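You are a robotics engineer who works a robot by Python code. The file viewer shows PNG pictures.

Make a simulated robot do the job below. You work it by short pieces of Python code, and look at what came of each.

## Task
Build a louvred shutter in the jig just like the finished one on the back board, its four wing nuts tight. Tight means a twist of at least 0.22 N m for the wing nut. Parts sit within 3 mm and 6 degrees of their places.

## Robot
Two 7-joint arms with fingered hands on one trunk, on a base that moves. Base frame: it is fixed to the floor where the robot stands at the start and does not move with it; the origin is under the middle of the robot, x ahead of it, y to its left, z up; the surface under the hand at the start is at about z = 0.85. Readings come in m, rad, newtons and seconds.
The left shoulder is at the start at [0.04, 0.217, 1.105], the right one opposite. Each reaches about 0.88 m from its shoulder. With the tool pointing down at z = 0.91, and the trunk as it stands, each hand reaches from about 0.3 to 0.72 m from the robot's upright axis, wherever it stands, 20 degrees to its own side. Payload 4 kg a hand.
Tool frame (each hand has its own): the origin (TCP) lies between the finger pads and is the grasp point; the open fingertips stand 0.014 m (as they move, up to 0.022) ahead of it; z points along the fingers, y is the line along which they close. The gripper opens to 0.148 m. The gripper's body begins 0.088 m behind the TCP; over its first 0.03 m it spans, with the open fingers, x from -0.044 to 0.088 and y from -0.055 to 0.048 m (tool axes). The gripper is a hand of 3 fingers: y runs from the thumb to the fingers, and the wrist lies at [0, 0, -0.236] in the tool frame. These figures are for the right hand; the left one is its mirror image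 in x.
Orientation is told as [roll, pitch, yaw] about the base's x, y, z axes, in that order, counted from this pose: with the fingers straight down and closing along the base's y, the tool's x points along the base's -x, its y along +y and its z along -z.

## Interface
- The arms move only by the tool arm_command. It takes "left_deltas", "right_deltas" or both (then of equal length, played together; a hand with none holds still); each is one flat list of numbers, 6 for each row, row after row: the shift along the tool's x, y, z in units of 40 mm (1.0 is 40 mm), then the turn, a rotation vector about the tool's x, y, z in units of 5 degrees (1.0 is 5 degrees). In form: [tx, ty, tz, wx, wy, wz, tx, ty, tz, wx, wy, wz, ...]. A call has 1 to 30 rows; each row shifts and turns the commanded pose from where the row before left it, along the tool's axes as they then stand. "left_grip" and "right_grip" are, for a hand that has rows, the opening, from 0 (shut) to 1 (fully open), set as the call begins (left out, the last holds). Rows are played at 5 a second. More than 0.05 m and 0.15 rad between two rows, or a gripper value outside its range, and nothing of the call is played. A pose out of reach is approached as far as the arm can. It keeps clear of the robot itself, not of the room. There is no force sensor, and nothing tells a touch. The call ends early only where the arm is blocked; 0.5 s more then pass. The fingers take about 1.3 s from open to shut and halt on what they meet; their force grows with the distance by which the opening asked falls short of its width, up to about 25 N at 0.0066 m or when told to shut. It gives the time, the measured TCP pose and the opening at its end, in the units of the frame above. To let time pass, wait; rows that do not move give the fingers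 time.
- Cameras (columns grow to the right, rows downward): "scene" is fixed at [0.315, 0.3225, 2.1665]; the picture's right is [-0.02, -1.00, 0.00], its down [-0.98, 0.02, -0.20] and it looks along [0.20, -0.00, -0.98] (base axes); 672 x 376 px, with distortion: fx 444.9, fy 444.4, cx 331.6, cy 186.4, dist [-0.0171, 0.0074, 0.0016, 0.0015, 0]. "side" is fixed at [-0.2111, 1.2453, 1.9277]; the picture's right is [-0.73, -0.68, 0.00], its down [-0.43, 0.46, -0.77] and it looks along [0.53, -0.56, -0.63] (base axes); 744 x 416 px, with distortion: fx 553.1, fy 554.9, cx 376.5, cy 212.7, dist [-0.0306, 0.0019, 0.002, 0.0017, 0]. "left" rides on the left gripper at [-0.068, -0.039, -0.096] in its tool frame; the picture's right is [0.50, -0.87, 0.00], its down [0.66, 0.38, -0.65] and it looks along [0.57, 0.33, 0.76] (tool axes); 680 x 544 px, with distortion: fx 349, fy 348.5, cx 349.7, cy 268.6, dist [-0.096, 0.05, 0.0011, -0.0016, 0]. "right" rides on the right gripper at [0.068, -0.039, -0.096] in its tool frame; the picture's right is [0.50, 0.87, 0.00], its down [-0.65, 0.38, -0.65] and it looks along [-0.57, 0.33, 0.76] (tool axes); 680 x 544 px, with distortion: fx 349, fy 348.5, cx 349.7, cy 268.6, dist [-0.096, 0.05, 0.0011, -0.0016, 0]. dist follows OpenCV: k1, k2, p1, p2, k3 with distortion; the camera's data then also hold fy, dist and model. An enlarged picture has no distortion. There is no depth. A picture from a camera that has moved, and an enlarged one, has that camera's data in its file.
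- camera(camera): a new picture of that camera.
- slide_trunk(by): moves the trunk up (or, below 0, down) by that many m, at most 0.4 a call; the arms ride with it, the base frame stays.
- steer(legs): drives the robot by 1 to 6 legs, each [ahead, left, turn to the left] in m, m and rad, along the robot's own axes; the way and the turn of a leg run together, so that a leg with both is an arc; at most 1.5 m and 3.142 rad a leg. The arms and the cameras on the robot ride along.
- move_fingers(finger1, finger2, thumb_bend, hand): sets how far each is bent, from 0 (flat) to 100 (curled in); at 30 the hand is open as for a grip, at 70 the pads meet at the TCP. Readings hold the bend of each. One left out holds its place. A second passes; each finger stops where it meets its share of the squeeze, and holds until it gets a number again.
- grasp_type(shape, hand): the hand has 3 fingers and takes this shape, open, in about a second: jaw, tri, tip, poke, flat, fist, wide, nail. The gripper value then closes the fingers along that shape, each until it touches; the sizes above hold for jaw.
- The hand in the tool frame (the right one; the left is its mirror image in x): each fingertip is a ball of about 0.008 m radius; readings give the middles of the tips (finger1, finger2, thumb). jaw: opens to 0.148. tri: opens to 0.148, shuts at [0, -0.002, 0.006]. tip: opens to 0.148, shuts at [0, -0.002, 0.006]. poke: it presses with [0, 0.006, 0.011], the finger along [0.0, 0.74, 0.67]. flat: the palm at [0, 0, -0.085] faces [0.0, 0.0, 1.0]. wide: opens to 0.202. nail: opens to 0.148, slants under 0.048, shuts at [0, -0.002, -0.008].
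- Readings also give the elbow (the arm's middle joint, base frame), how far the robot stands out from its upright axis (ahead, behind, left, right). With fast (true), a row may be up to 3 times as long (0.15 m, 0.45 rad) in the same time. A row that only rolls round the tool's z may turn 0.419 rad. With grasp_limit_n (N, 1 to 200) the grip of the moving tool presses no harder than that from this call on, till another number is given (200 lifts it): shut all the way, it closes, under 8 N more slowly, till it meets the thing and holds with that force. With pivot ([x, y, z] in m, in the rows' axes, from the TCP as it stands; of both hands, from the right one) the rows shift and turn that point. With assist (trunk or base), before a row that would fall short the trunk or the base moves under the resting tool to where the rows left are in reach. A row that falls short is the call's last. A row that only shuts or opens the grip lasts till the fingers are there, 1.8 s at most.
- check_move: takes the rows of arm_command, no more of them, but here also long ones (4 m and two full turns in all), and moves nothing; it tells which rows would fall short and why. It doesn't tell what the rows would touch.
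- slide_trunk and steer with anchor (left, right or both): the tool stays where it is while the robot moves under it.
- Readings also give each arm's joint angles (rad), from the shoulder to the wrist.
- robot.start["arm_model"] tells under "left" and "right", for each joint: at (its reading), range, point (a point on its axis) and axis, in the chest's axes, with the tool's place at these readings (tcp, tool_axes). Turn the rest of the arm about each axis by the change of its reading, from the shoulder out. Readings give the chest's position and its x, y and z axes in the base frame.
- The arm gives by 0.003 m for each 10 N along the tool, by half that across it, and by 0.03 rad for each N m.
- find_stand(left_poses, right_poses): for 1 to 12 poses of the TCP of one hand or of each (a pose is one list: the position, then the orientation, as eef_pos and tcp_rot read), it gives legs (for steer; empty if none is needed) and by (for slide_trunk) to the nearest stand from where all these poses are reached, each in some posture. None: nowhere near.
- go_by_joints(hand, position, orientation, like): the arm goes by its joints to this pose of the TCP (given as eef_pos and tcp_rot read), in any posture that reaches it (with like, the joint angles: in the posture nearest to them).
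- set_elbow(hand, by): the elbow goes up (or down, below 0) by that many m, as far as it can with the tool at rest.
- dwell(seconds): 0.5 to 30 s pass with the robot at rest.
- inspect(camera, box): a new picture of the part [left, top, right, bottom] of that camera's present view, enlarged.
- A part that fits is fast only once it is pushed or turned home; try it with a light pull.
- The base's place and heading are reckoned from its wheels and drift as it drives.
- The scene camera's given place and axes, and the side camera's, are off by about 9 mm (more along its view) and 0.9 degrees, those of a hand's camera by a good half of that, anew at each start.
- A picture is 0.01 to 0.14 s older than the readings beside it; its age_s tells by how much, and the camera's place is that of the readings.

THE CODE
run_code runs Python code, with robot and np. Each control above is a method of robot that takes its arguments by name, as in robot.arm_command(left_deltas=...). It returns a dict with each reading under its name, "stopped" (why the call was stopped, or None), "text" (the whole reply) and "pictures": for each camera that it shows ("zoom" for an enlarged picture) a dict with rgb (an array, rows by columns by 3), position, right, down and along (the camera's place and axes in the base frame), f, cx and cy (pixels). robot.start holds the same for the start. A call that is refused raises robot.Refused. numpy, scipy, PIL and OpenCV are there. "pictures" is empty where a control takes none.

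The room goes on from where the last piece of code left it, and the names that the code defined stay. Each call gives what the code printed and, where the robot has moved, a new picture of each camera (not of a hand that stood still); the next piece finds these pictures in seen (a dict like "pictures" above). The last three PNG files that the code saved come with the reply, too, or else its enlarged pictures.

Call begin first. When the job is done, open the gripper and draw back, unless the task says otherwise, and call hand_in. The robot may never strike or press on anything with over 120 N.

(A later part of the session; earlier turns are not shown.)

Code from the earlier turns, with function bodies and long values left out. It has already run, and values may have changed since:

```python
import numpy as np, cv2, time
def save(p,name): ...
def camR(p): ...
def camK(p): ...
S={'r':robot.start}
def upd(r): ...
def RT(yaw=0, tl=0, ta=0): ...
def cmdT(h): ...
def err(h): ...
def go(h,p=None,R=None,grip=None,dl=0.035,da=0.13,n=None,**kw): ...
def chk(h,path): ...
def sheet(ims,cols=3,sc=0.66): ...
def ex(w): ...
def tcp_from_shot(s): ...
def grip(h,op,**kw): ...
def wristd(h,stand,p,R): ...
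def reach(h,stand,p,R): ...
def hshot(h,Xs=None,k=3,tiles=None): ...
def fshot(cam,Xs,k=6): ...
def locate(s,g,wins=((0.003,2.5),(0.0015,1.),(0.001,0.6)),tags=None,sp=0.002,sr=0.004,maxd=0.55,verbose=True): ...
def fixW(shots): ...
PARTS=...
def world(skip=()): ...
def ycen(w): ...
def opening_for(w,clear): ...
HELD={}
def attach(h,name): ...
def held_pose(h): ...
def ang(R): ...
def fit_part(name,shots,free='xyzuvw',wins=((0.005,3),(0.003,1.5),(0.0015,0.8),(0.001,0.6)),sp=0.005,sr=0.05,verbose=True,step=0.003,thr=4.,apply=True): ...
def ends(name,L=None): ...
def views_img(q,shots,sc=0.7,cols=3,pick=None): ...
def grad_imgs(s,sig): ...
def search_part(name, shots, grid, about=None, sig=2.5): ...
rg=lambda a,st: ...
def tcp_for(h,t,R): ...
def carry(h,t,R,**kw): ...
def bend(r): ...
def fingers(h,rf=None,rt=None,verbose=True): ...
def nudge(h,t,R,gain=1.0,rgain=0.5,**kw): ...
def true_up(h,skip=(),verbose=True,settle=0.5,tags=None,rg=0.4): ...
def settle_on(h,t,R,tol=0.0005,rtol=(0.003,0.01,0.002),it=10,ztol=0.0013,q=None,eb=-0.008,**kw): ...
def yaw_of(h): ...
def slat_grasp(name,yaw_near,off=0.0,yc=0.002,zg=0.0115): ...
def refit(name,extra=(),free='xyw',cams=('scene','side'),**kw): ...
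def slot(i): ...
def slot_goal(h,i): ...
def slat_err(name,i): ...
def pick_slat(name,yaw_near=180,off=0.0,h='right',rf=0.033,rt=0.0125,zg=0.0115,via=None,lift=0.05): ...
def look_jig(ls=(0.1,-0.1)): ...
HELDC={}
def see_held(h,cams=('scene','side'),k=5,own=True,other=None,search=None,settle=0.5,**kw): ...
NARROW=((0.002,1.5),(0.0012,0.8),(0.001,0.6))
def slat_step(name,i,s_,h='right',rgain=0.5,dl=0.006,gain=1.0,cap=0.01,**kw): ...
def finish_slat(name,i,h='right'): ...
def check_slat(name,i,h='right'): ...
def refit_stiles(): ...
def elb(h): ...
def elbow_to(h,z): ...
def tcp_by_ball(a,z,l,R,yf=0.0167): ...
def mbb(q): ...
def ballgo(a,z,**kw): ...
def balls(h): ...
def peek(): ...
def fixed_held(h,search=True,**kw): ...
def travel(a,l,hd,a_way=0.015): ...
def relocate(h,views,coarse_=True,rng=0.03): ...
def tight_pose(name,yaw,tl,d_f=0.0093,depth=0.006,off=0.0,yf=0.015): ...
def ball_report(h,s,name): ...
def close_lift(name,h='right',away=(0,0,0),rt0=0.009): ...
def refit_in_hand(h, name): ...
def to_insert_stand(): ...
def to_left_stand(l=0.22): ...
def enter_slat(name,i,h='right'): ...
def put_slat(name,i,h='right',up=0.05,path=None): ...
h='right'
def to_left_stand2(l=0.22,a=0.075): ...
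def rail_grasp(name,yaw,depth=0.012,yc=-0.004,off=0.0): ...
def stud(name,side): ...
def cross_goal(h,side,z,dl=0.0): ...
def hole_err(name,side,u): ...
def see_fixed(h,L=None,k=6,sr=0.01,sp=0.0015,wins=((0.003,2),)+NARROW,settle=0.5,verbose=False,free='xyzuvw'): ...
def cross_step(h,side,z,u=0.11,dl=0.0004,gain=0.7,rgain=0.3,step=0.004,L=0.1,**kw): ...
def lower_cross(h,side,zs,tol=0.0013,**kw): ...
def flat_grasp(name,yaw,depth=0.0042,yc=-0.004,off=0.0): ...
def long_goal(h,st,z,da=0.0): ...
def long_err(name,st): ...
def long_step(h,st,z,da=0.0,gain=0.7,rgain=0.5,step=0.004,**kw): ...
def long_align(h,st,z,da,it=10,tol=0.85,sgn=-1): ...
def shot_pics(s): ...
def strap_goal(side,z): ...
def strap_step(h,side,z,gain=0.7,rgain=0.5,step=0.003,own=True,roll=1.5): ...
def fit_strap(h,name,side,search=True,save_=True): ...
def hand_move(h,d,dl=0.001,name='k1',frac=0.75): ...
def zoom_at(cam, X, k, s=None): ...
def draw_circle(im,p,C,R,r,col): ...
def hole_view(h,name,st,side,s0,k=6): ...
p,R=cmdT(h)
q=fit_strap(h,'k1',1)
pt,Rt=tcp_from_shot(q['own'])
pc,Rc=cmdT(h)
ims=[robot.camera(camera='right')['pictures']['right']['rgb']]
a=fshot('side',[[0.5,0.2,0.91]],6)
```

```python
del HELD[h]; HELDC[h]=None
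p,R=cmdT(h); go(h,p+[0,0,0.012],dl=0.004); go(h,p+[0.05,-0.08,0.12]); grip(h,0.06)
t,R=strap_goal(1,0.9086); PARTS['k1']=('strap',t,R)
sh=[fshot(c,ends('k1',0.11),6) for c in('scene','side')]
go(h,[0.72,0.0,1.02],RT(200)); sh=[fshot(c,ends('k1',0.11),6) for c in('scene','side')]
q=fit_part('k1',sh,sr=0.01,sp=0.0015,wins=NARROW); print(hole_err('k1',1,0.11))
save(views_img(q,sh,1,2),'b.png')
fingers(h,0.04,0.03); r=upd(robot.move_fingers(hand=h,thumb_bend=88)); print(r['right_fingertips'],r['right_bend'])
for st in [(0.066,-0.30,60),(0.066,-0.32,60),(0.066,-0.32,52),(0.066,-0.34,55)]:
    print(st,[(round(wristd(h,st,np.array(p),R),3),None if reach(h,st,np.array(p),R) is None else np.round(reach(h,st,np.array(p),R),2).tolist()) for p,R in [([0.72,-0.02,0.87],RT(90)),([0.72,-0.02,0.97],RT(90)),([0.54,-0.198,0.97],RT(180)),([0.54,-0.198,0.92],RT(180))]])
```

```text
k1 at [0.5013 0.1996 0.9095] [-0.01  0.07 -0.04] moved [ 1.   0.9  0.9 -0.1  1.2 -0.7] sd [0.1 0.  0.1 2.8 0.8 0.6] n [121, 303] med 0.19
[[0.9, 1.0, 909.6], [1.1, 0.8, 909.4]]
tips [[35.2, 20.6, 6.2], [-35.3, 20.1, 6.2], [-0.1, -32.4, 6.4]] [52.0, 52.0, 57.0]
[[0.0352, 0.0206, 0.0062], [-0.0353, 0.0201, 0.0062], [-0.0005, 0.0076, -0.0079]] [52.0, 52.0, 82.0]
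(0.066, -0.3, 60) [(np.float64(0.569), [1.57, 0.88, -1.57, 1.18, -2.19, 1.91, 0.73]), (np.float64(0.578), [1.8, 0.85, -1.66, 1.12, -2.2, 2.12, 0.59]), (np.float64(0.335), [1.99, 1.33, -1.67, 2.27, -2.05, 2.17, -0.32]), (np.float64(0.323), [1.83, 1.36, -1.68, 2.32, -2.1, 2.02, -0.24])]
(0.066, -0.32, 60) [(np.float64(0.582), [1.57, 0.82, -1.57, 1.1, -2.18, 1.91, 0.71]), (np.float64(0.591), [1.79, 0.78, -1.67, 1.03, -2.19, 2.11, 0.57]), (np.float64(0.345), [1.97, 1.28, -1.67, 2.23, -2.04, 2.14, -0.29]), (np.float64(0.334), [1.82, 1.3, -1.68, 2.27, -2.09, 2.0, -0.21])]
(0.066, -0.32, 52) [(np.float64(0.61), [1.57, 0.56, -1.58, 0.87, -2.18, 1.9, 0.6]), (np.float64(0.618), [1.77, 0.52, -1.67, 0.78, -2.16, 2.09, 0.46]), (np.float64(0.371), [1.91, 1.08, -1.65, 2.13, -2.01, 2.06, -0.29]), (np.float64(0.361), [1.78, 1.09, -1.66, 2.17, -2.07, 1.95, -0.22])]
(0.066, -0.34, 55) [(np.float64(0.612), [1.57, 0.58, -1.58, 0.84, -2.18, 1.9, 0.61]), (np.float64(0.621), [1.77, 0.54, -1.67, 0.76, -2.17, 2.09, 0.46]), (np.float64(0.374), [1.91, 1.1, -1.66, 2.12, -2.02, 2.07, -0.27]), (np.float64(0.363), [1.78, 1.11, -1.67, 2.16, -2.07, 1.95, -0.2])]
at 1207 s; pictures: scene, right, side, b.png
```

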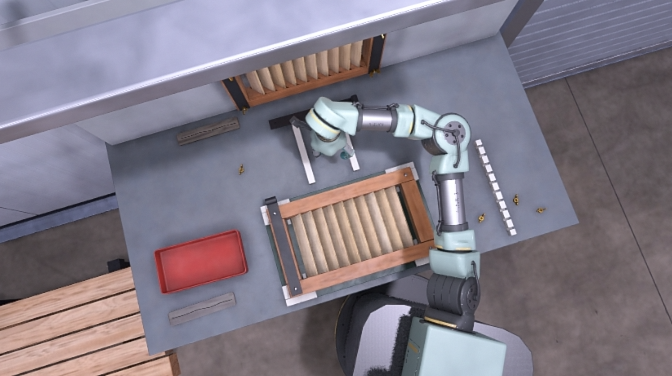

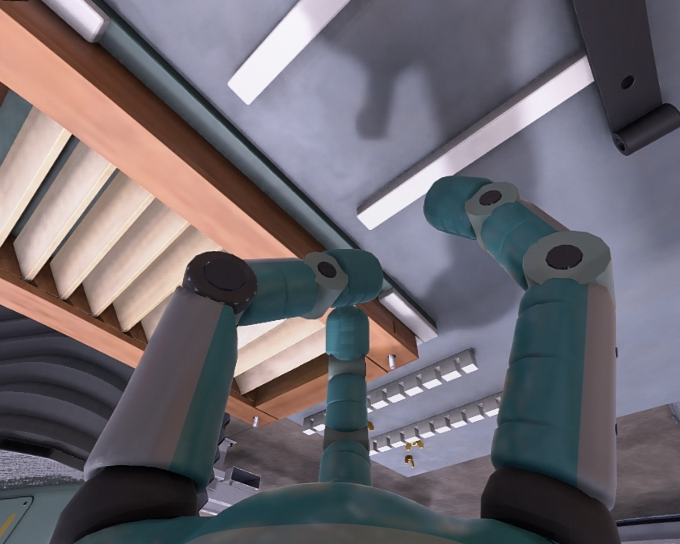

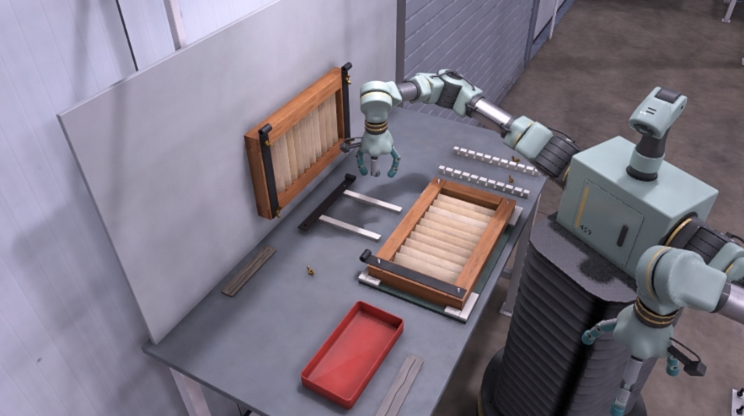

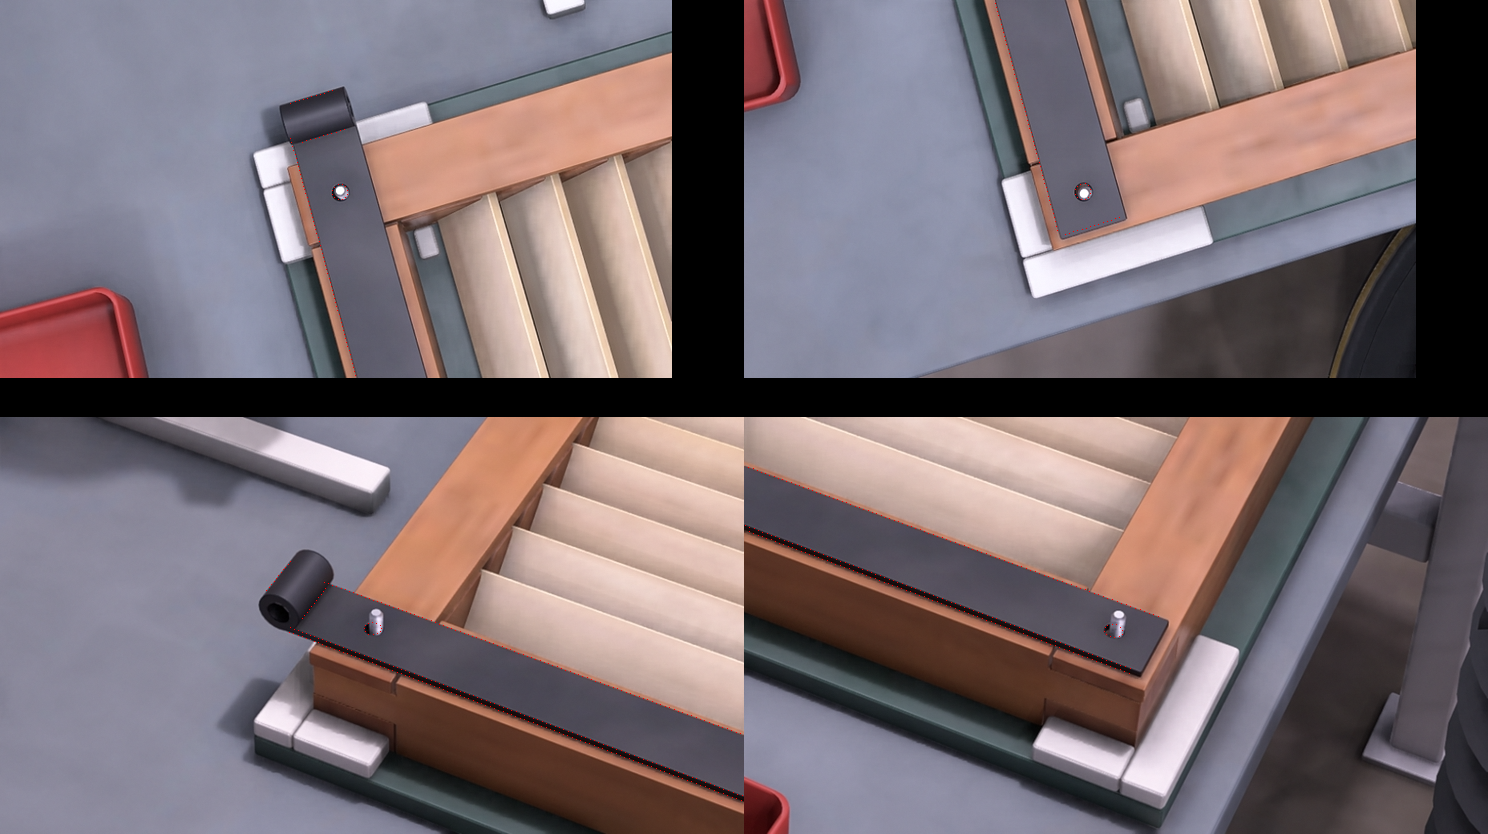

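```python
r=upd(robot.move_fingers(hand=h,thumb_bend=100)); print(r['right_fingertips'],r['right_bend'])
go(h,[0.76,-0.008,0.98],RT(270,-14)); s=true_up(h); q=refit('k2',[s],sr=0.005,sp=0.001,wins=NARROW)
k,t,Rk=PARTS['k2']; yw=ang(Rk)[2]+360; Rg=RT(yw,-14)
ball=t+Rk[:,0]*0.025; ball=ball+RT(yw)[:,1]*(0.016+0.0105); ball[2]=0.8690
pg=ball-Rg[:,1]*0.0203-Rg[:,2]*0.006; print(pg,chk(h,[(pg+[-0.02,0,0.04],Rg),(pg+[0,0,0.025],Rg),(pg,Rg),(pg+[-0.165,0,0],Rg)]))
go(h,pg+[-0.04,0,0.04],Rg); s=true_up(h); ball_report(h,s,'k2')
a=fshot('side',[pg+[0,0,0.08]],3.5); save(a.pics[0],'a.png')
```

```text
[[0.0352, 0.0206, 0.0062], [-0.0353, 0.0201, 0.0062], [0.0007, 0.0269, -0.03]] [52.0, 52.0, 100.0]
true-cmd [ 0.1  1.1 -0.3 -0.9  4.3 -6.5] n 487 med 0.12 inl 0.91
k2 at [0.8875 0.0174 0.8693] [  0.     0.   -90.88] moved [-0.1  0.2  0.   0.   0.   0.5] sd [0.  0.1 0.4] n [202, 279, 191] med 0.18
[ 0.89248432 -0.00765603  0.86991134] every row is in reach
right fingertips at the last pose, as now bent (base frame): [[0.665, 0.347, 0.868], [0.679, 0.278, 0.868], [0.67, 0.312, 0.913]]
true-cmd [-0.4  1.   0.  -2.8  1.3 -0.9] n 125 med 0.11 inl 1.00
balls in k2 [[-10.6, -13.6, 39.6], [59.9, -14.1, 39.4], [24.5, -16.5, 84.3]]
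at 1213 s; pictures: scene, right, side, a.png
```

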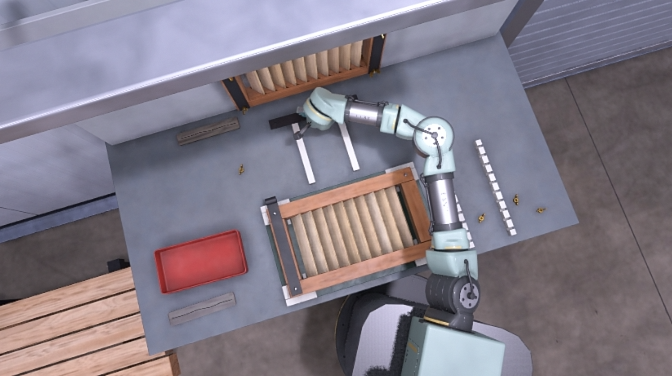

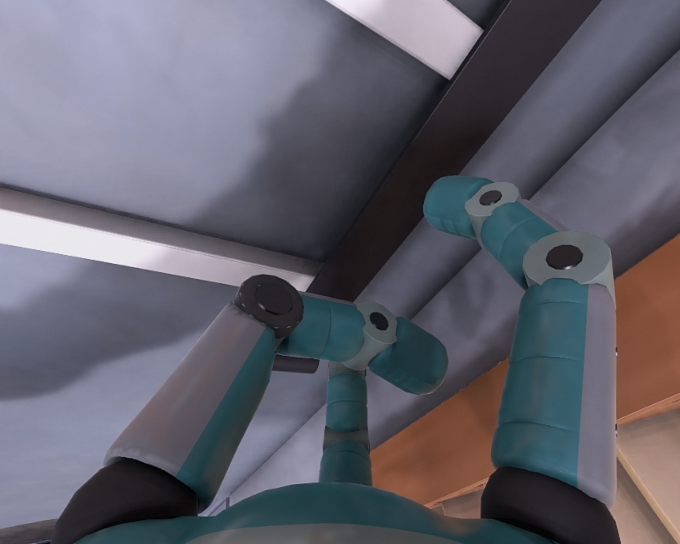

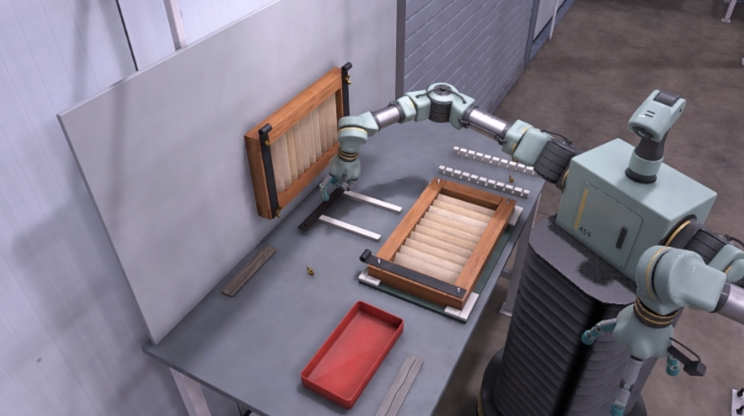

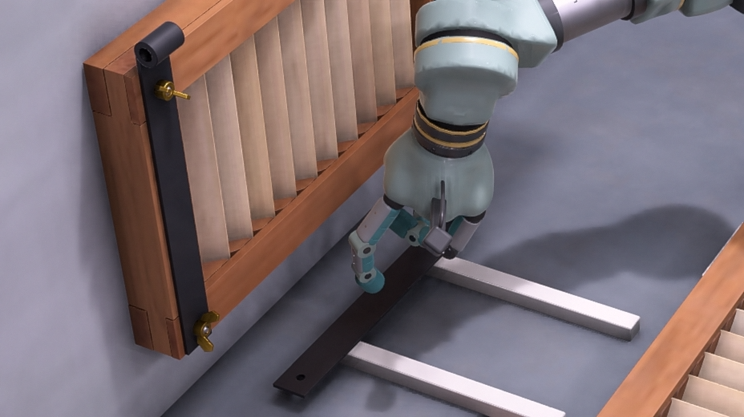

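```python
def ray_of(p,u,v):
    K,dist=camK(p); d=camR(p)@np.array([(u-K[0,2])/K[0,0],(v-K[1,2])/K[1,1],1.]); return p['position'],d
def on_plane(p,u,v,ax,val):
    o,d=ray_of(p,u,v); return o+d*(val-o[ax])/d[ax]
p=a.pic(0)
for uv in [(179,359),(137,345),(120,75),(84,64)]: print(uv,np.round(on_plane(p,*uv,1,0.22),4))
```

```text
(179, 359) [0.9339 0.22   0.941 ]
(137, 345) [0.975  0.22   0.9395]
(120, 75) [0.9439 0.22   1.1985]
(84, 64) [0.9756 0.22   1.1986]
at 1213 s; pictures: none, as the robot has not moved
```

```python
go(h,pg+[-0.03,0,0.019],Rg,dl=0.01); go(h,pg+[0,0,0.019],Rg,dl=0.008); upd(robot.dwell(seconds=0.5)); s=hshot(h); locate(s,world(),wins=NARROW,sp=0.0012,sr=0.002); ball_report(h,s,'k2')
go(h,pg,Rg,dl=0.004); upd(robot.dwell(seconds=0.5)); s=hshot(h); locate(s,world(),wins=NARROW,sp=0.0012,sr=0.002); ball_report(h,s,'k2')
go(h,pg+[-0.03,0,0],Rg,dl=0.004)
a=fshot('side',[pg],5); save(a.pics[0],'a.png')
```

```text
locate right n 95 med 0.18 inl 0.74 shift [-1.6  0.3  0.  -0.4  0.2  0.8] sd [0.2 1.1 0.3 1.8 1.9 1.3]
balls in k2 [[-9.1, 27.2, 18.7], [61.4, 26.7, 18.5], [26.3, 25.1, 63.9]]
locate right n 99 med 0.23 inl 0.73 shift [-0.5  0.7  1.   1.1 -0.6 -0.6] sd [0.2 1.  0.3 1.4 1.9 1.1]
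balls in k2 [[-8.7, 26.7, 0.2], [61.8, 26.2, -0.1], [26.7, 24.6, 45.3]]
at 1220 s; pictures: scene, right, side, a.png
```

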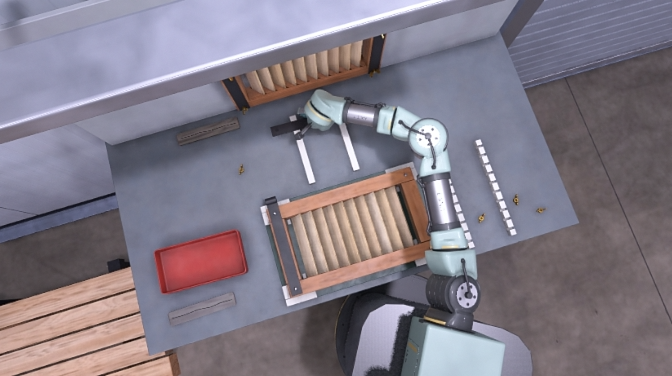

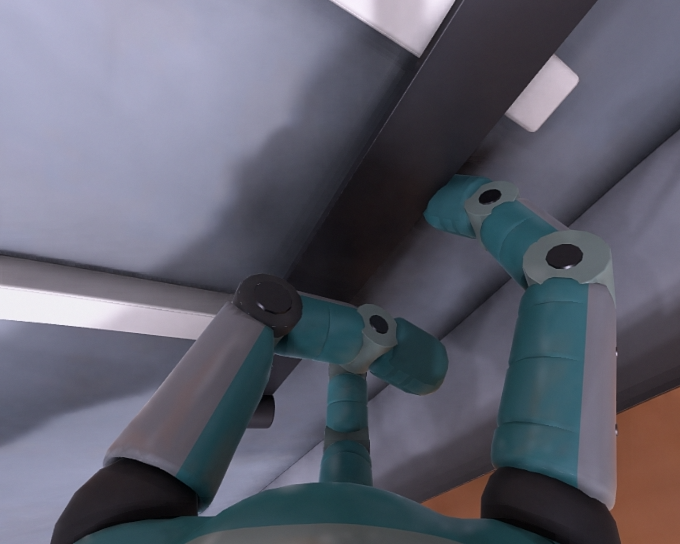

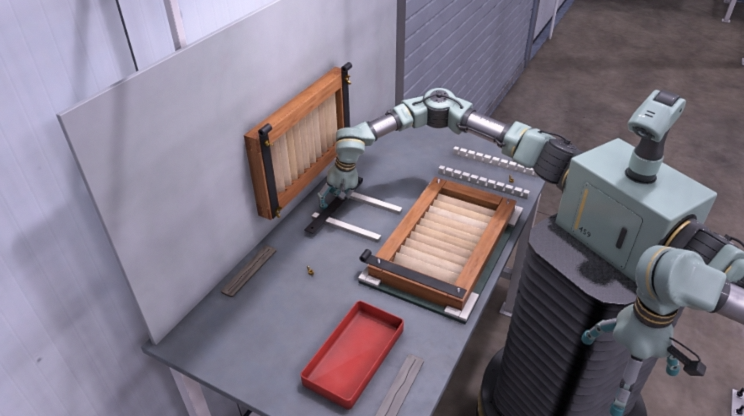

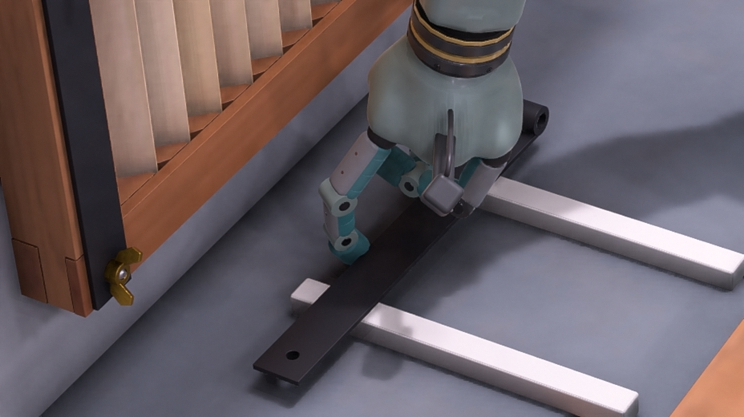

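```python
go(h,pg+[-0.166,0,0],Rg,dl=0.008); go(h,pg+[-0.158,0,0.004],Rg,dl=0.004); go(h,pg+[-0.158,0,0.06],Rg,dl=0.015)
go(h,[0.70,-0.05,1.03],RT(220)); grip(h,0.06); elbow_to(h,1.22)
travel(0.066,-0.32,60)
ss=relocate(h,[([0.62,-0.12,1.04],RT(200)),([0.66,-0.02,1.0],RT(90))],rng=0.02) if False else None
k,t,Rk=PARTS['k2']; PARTS['k2']=(k,t+[-0.162,0,0],Rk)
sh=[fshot(c,ends('k2'),5) for c in('scene','side')]
search_part('k2',sh,dict(x=rg(0.008,0.001),y=rg(0.008,0.002),w=rg(0.04,0.005)))
q=fit_part('k2',sh,'xyw',sr=0.01,sp=0.002,wins=NARROW)
ss=relocate(h,[([0.62,-0.12,1.04],RT(200)),([0.66,-0.03,1.0],RT(90))],rng=0.02)
q=refit('k2',[ss[-1]],sr=0.005,sp=0.001,wins=NARROW)
```

```text
elbow [ 0.616 -0.294  1.159] -> [ 0.609 -0.302  1.187] [2.789, 1.365, -2.47, 1.721, -2.185, 2.337, -1.796]
base [ 0.071 -0.322] 59.7
search 14.2 [ -2.   2.   0.   0.   0. -20.]
k2 at [0.7241 0.0202 0.8693] [  0.     0.   -92.01] moved [0.6 0.8 0.  0.  0.  0.4] sd [0.  0.1 0.4] n [309, 304] med 0.19
coarse [10.083  0.    -0.    -0.   ]
locate right n 1700 med 0.10 inl 0.99 shift [ 0.2 -0.3  0.9  0.3 -0.4  1.8] sd [0.2 0.2 0.2 0.5 0.9 0.4]
W -0.2208 [ 0.0256 -0.1649  0.0002] dz 0.0009
locate right n 1447 med 0.12 inl 0.93 shift [ 0.1 -2.  -0.8 -0.1 -0.8  1.4] sd [0.2 0.2 0.2 0.7 0.7 0.5]
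W -0.2201 [ 0.0257 -0.1664  0.0002] dz 0.0001
 true-cmd [[-1.2, 0.5, 1.3, 0.4, 0.3, -1.9], [0.2, -0.6, -0.4, -1.4, 0.6, 2.9]]
base [ 0.072 -0.325] 59.9
k2 at [0.7241 0.0204 0.8693] [  0.     0.   -92.02] moved [-0.   0.2  0.   0.   0.  -0.2] sd [0.  0.2 0.5] n [149, 308, 43] med 0.18
at 1242 s; pictures: scene, right, left, side, 4607_zoom.png, 4608_zoom.png, 4609_zoom.png
```

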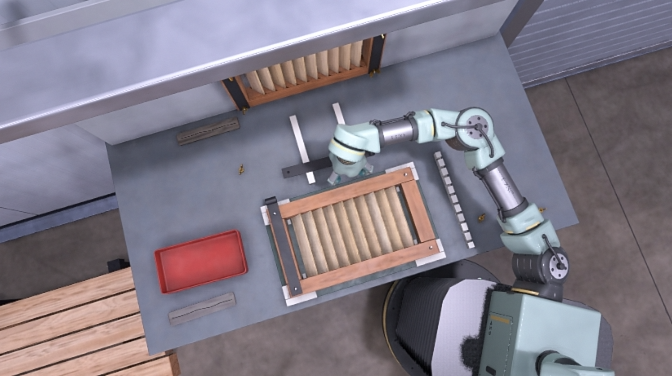

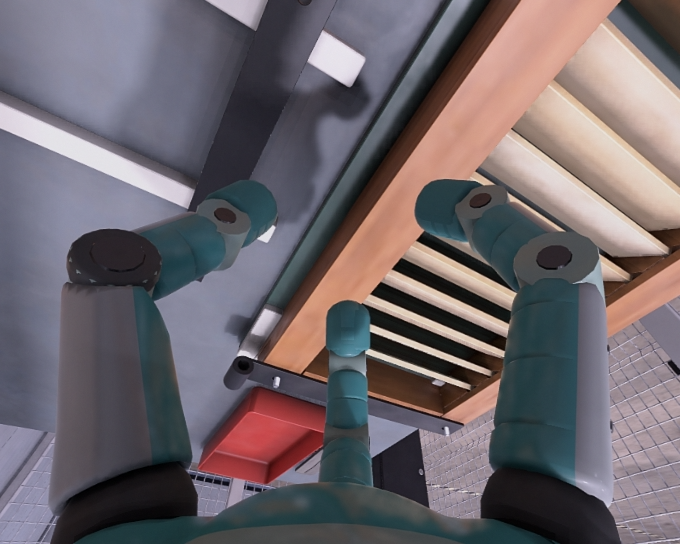

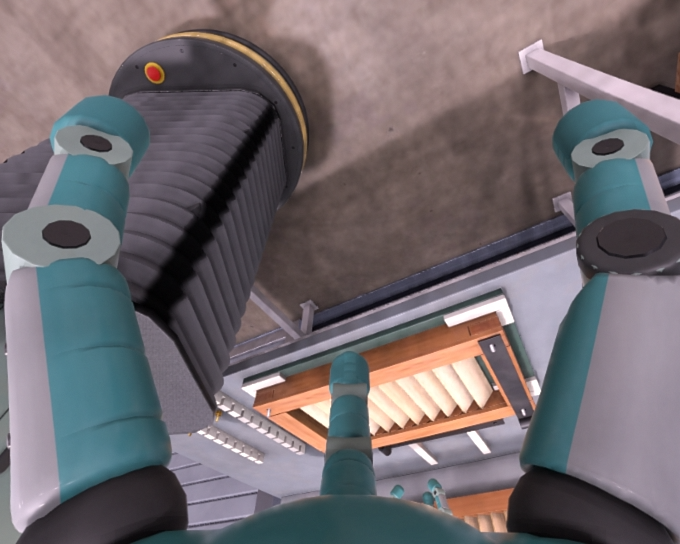

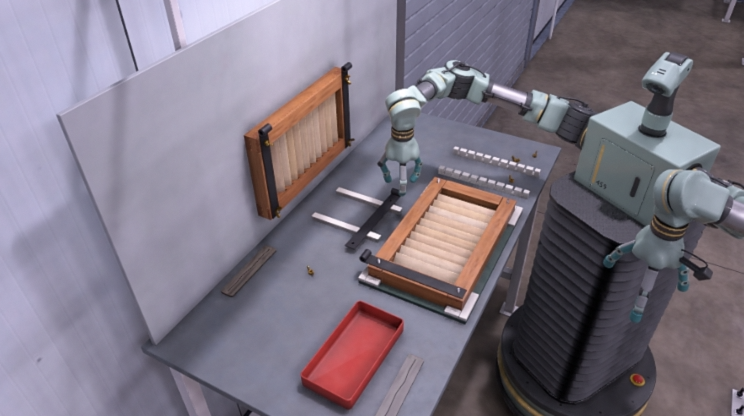

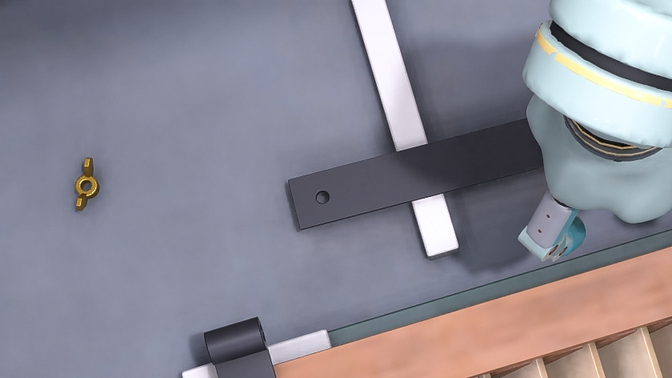

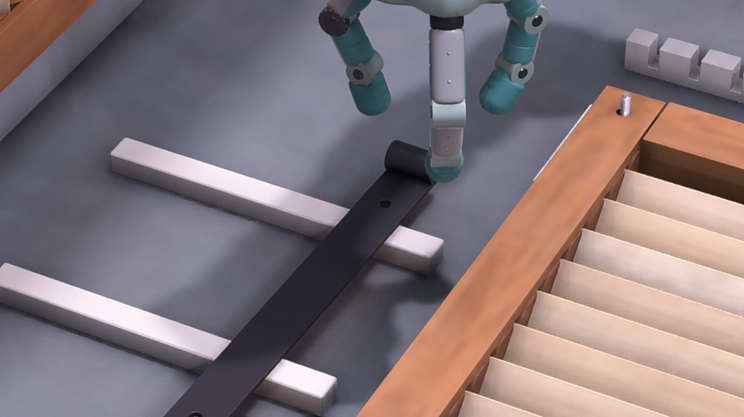

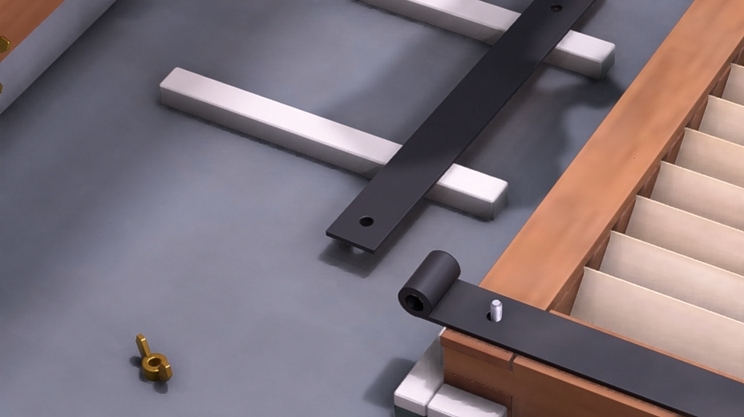

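```python
fingers(h,0.040,0.034)
pg,Rg=flat_grasp('k2',90,off=0.031,depth=0.0056,yc=-0.0055)
c=chk(h,[(pg+[0,0,0.1],Rg),(pg,Rg)]); print(pg,c)
go(h,pg+[0,0,0.08],Rg); go(h,pg+[0,0,0.04],Rg); s=true_up(h); ball_report(h,s,'k2')
go(h,pg+[0,0,0.02],Rg,dl=0.01); s=true_up(h); ball_report(h,s,'k2')
go(h,pg,Rg,dl=0.004); s=true_up(h); ball_report(h,s,'k2'); go(h,pg,Rg,dl=0.004)
for rt in (0.026,0.0215,0.0185):
    fingers(h,None,rt); upd(robot.dwell(seconds=1)); print('   ',np.round(np.array(S['r']['right_fingertips'])*1000,1).tolist(), np.round(err(h)[0]*1000,1))
s=hshot(h); locate(s,world(('k2',)),wins=NARROW,sp=0.0008,sr=0.0012,verbose=False)
sh=[fshot(c,ends('k2'),5) for c in('scene','side')]+[s]
search_part('k2',sh,dict(x=rg(0.007,0.001),z=np.arange(0,0.004,0.001),w=rg(0.02,0.01),v=rg(0.05,0.05)))
q=fit_part('k2',sh,sr=0.05,sp=0.002,wins=NARROW); ball_report(h,s,'k2')
```

```text
tips [[34.9, 20.4, 6.0], [-36.1, 19.4, 5.9], [-0.1, -36.0, 6.0]] [52.0, 52.0, 55.0]
[ 0.7175074  -0.01036229  0.8697    ] every row is in reach
right fingertips at the last pose, as now bent (base frame): [[0.628, 0.266, 0.862], [0.616, 0.336, 0.862], [0.677, 0.311, 0.862]]
true-cmd [ 0.4  0.4 -0.7  2.4 -4.7  1.5] n 553 med 0.24 inl 0.86
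balls in k2 [[66.8, -25.9, 33.5], [-5.5, -24.5, 33.8], [30.4, 30.9, 33.9]]
true-cmd [-0.1 -0.4 -0.5  2.5 -5.3  1.2] n 454 med 0.30 inl 0.83
balls in k2 [[67.6, -26.4, 13.7], [-4.7, -25.0, 14.0], [31.3, 30.5, 14.0]]
true-cmd [ 0.4 -1.1  0.4  1.6  0.2  2.3] n 321 med 0.24 inl 0.82
balls in k2 [[68.3, -25.9, -5.3], [-4.0, -24.6, -5.1], [31.9, 30.9, -5.2]]
tips [[35.6, 21.3, 5.3], [-35.4, 20.6, 5.7], [0.3, -25.6, 5.0]] [52.0, 52.0, 60.0]
    [[35.6, 21.3, 5.3], [-35.4, 19.9, 6.5], [-0.2, -27.3, 6.9]] [ 0.6  2.  -0.9]
tips [[35.7, 19.0, 7.0], [-35.4, 19.9, 6.5], [-0.6, -24.7, 4.3]] [52.0, 52.0, 60.0]
    [[35.6, 19.3, 6.2], [-35.1, 20.5, 5.6], [0.4, -25.2, 2.8]] [-0.2  0.3 -1.7]
tips [[36.0, 19.9, 4.5], [-35.2, 19.9, 6.7], [-0.2, -22.4, 7.7]] [52.0, 53.0, 65.0]
    [[36.0, 19.9, 4.5], [-35.0, 19.1, 6.0], [-0.2, -22.4, 7.7]] [-0.2  0.3 -1.7]
search 13.6 [ -4.   0.   1.   0. -50.   0.]
k2 at [0.7206 0.0219 0.8691] [-7.000e-02 -2.000e-02 -9.221e+01] moved [ 0.5  1.5 -1.2 -0.3 51.3 -3.3] sd [0.  0.1 0.1 0.9 4.7 0.4] n [111, 171, 142] med 0.17
balls in k2 [[67.0, -20.8, -4.5], [-4.0, -20.3, -5.9], [30.6, 21.3, -7.8]]
at 1256 s; pictures: scene, right, side, 4652_zoom.png, 4653_zoom.png, 4654_zoom.png
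```

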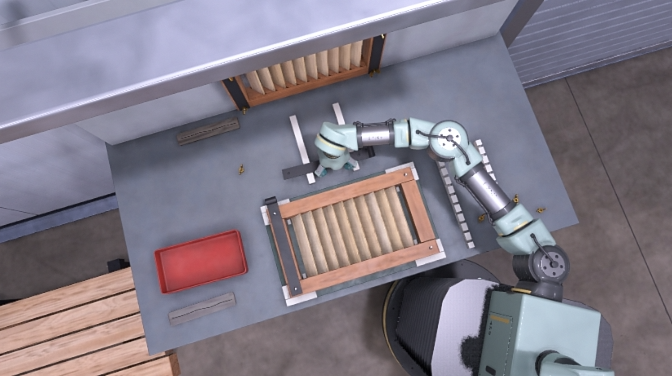

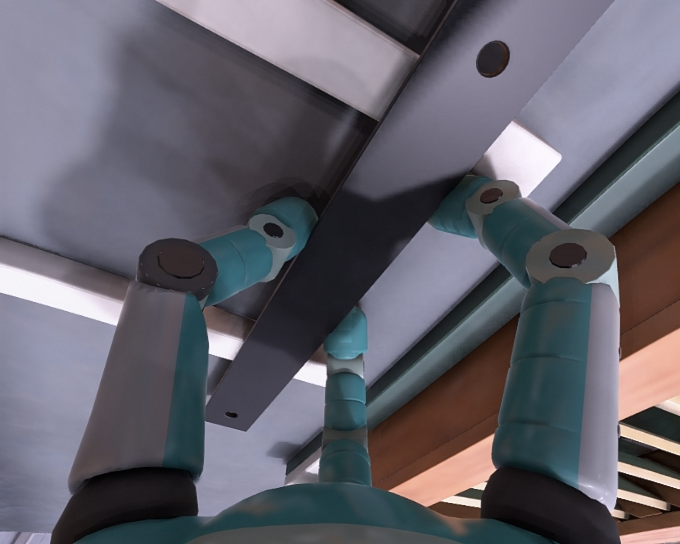

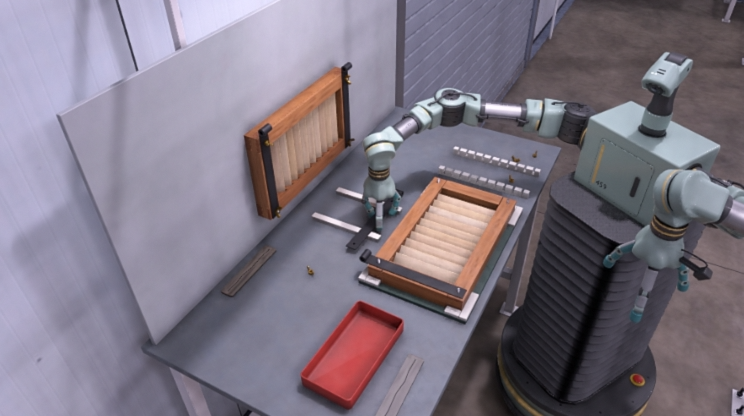

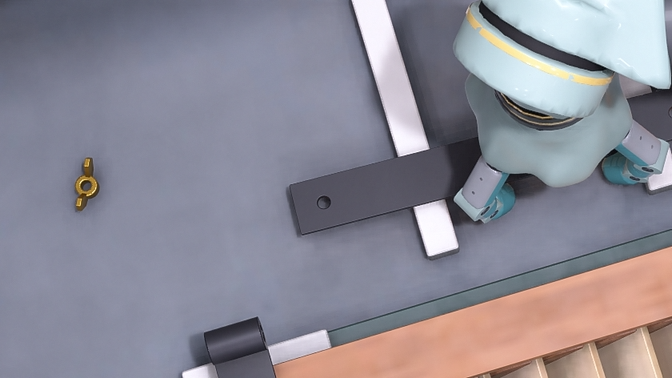

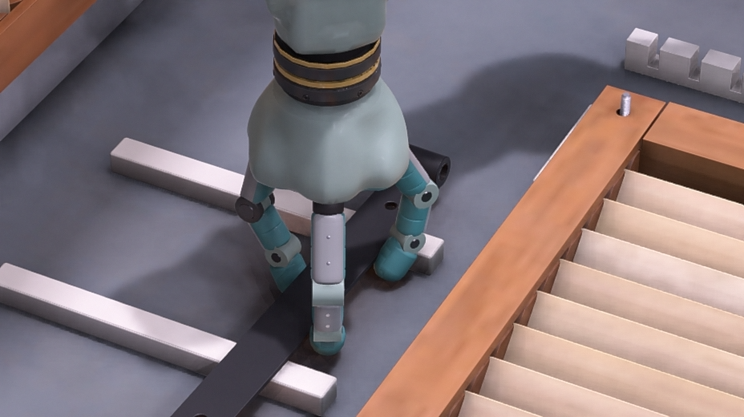

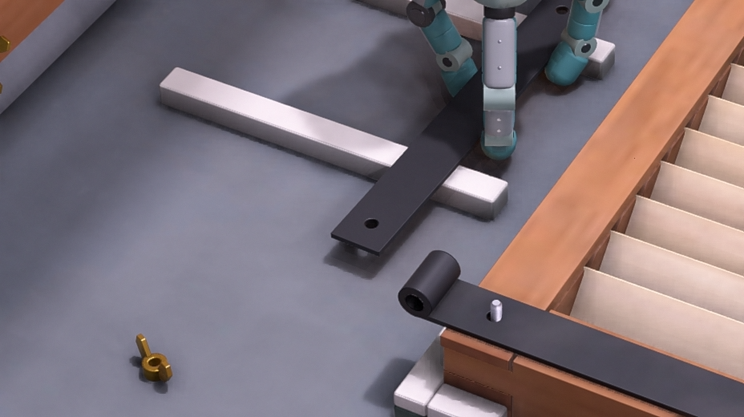

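```python
attach(h,'k2'); HELDC[h]=None
p,R=cmdT(h); go(h,p+[0,0,0.008],dl=0.001)
q=see_held(h,sr=0.05,sp=0.002,search=dict(z=np.arange(-0.009,0.003,0.001),u=rg(0.04,0.01),v=rg(0.06,0.03),x=rg(0.002,0.001)))
print(np.round(HELD[h][1]*1000,1),ang(HELD[h][2]), S['r']['right_fingertips']); ball_report(h,q['own'],'k2')
q=see_held(h,sr=0.03,sp=0.002,settle=4); print(np.round(HELD[h][1]*1000,1),ang(HELD[h][2]), S['r']['right_fingertips']); ball_report(h,q['own'],'k2')
save(views_img(q,q['shots'],0.8,2,[1,2,3,8]),'b.png')
```

```text
search 12.7 [ -2.   0.   2.  10. -60.   0.]
k2 at [0.7209 0.0221 0.8772] [ -2.03   0.25 -92.17] moved [ 2.3  0.2 -1.9 -4.  93.9  1. ] sd [0.  0.1 0.1 0.9 6.  0.5] n [112, 167, 104] med 0.10
[-32.6  -2.2   0.5] [ 1.7797e+02 -2.5000e-01  1.5000e-01] [[0.0366, 0.019, 0.0046], [-0.035, 0.0191, 0.006], [-0.0002, -0.0224, 0.0077]]
balls in k2 [[68.2, -20.3, -5.1], [-3.4, -20.6, -6.6], [31.2, 21.1, -7.0]]
k2 at [0.7208 0.0221 0.8771] [ -2.12   0.24 -92.17] moved [ 0.  -0.   0.   0.2  1.6 -0. ] sd [0.  0.1 0.1 0.8 5.9 0.5] n [112, 172, 105] med 0.09
[-32.6  -2.2   0.6] [ 1.7788e+02 -2.4000e-01  1.5000e-01] [[0.0366, 0.019, 0.0046], [-0.035, 0.0191, 0.006], [-0.0002, -0.0224, 0.0077]]
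balls in k2 [[68.1, -20.3, -5.2], [-3.5, -20.6, -6.6], [31.2, 21.1, -7.0]]
at 1263 s; pictures: scene, right, side, b.png
```

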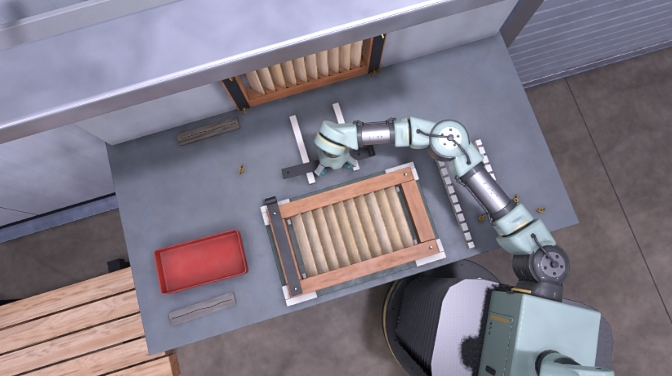

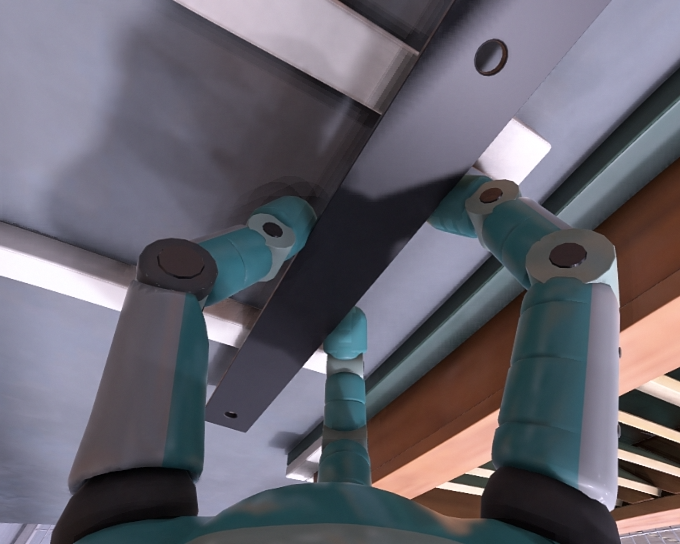

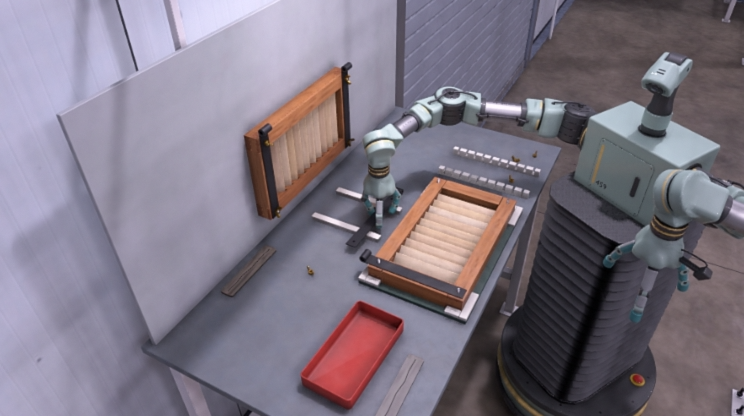

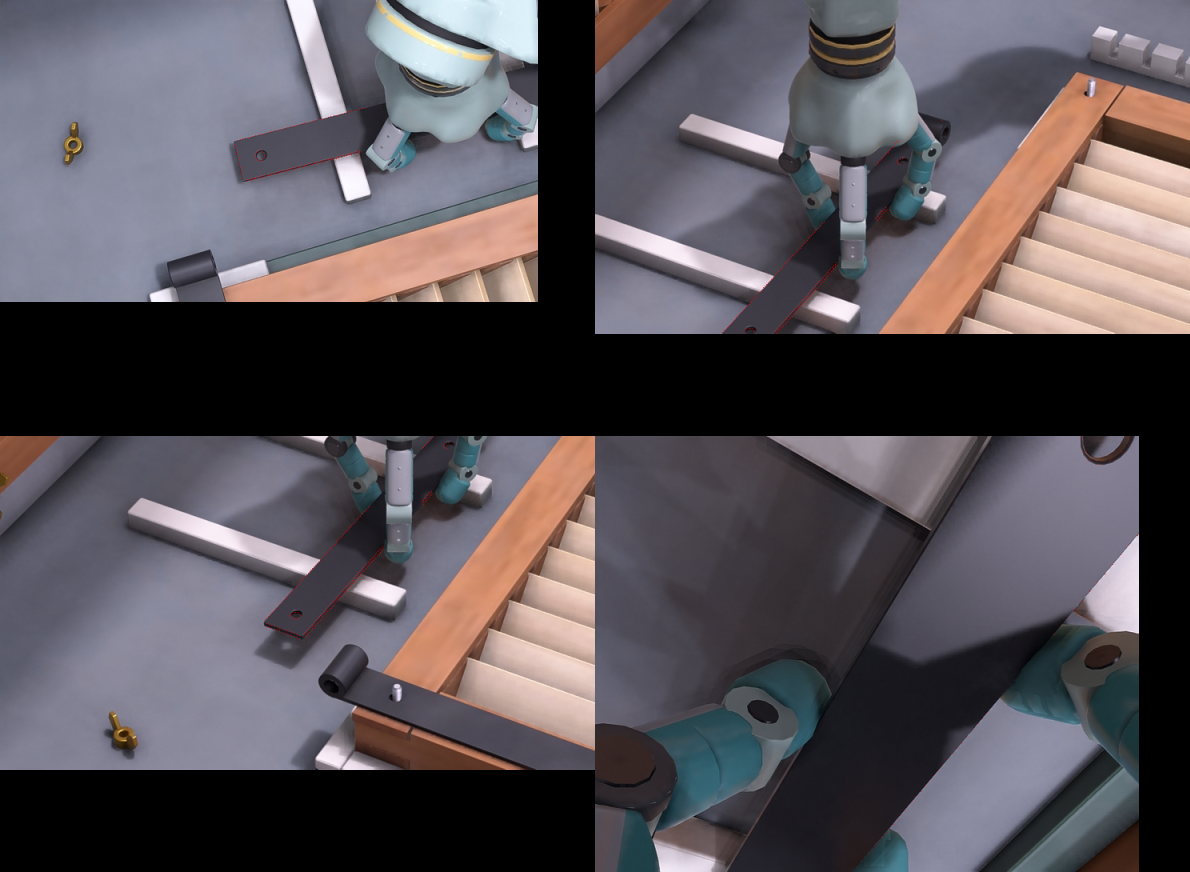

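```python
p,R=cmdT(h); go(h,p+[0,0,0.015],dl=0.003); go(h,p+[-0.01,0,0.085],dl=0.008)
t,R=strap_goal(-1,0.962); Rr=R@ex([np.radians(0.5),0,0]); pt,Rt=tcp_for(h,t,Rr)
c=chk(h,[(pt,Rt),(pt-[0,0,0.042],Rt)]); print(c)
if 'every row is in reach' in c:
    carry(h,t,Rr,dl=0.012,da=0.055)
    q=see_held(h,sr=0.03,sp=0.002); print(np.round(HELD[h][1]*1000,1),ang(HELD[h][2]),hole_err('k2',-1,0.11),elb(h))
    q=strap_step(h,-1,0.936,gain=1,rgain=0.8,step=0.006,roll=0.5)
    for i in range(6):
        q=strap_step(h,-1,0.929,gain=0.7,rgain=0.45,roll=0.5); he=np.array(hole_err('k2',-1,0.11))
        if np.abs(he[:,:2]).max()<0.6 and he[0,2]<he[1,2]+0.5: break
    save(views_img(q,q['shots'],1,2,[1,2,3,5]),'b.png'); save(hole_view(h,'k2','B',-1,q['own']),'a.png')
```

```text
every row is in reach
right fingertips at the last pose, as now bent (base frame): [[0.541, 0.071, 0.914], [0.471, 0.055, 0.913], [0.497, 0.103, 0.913]]
k2 at [ 0.5005 -0.1946  0.9645] [-0.61  0.52 -0.27] moved [  0.5   0.2   0.3 -17.8   4.5  -1.6] sd [0.1 0.1 0.1 3.4 0.9 0.6] n [69, 256, 105] med 0.11
[-32.4  -4.8  -1.7] [176.76  -0.75   0.44] [[-0.0, 3.1, 965.5], [0.4, 2.1, 963.5]] [ 0.632 -0.465  1.164]
z 0.9360 holes [[-0.4, 0.0, 936.9], [0.1, -0.6, 937.5]] ang [-0.19, -0.17, -0.16] med 0.18 [70, 259, 103] inhand [-32.6  -4.6  -3. ]
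z 0.9290 holes [[-0.3, 0.7, 928.8], [0.1, 0.1, 929.4]] ang [-0.51, -0.16, -0.17] med 0.31 [70, 258, 98] inhand [-32.6  -5.1  -3.1]
z 0.9290 holes [[0.4, 0.5, 928.5], [0.8, -0.1, 929.1]] ang [-0.59, -0.16, -0.17] med 0.32 [70, 260, 98] inhand [-31.9  -5.2  -2.9]
z 0.9290 holes [[-0.2, -2.0, 927.6], [0.2, -0.3, 928.8]] ang [0.06, -0.3, 0.45] med 0.37 [163, 258, 95] inhand [-32.1  -3.9  -2.2]
z 0.9290 holes [[-0.2, 0.1, 928.4], [0.3, -0.1, 929.4]] ang [-0.03, -0.26, -0.04] med 0.35 [163, 257, 95] inhand [-32.1  -4.3  -2. ]
at 1280 s; pictures: scene, right, side, b.png, a.png
```

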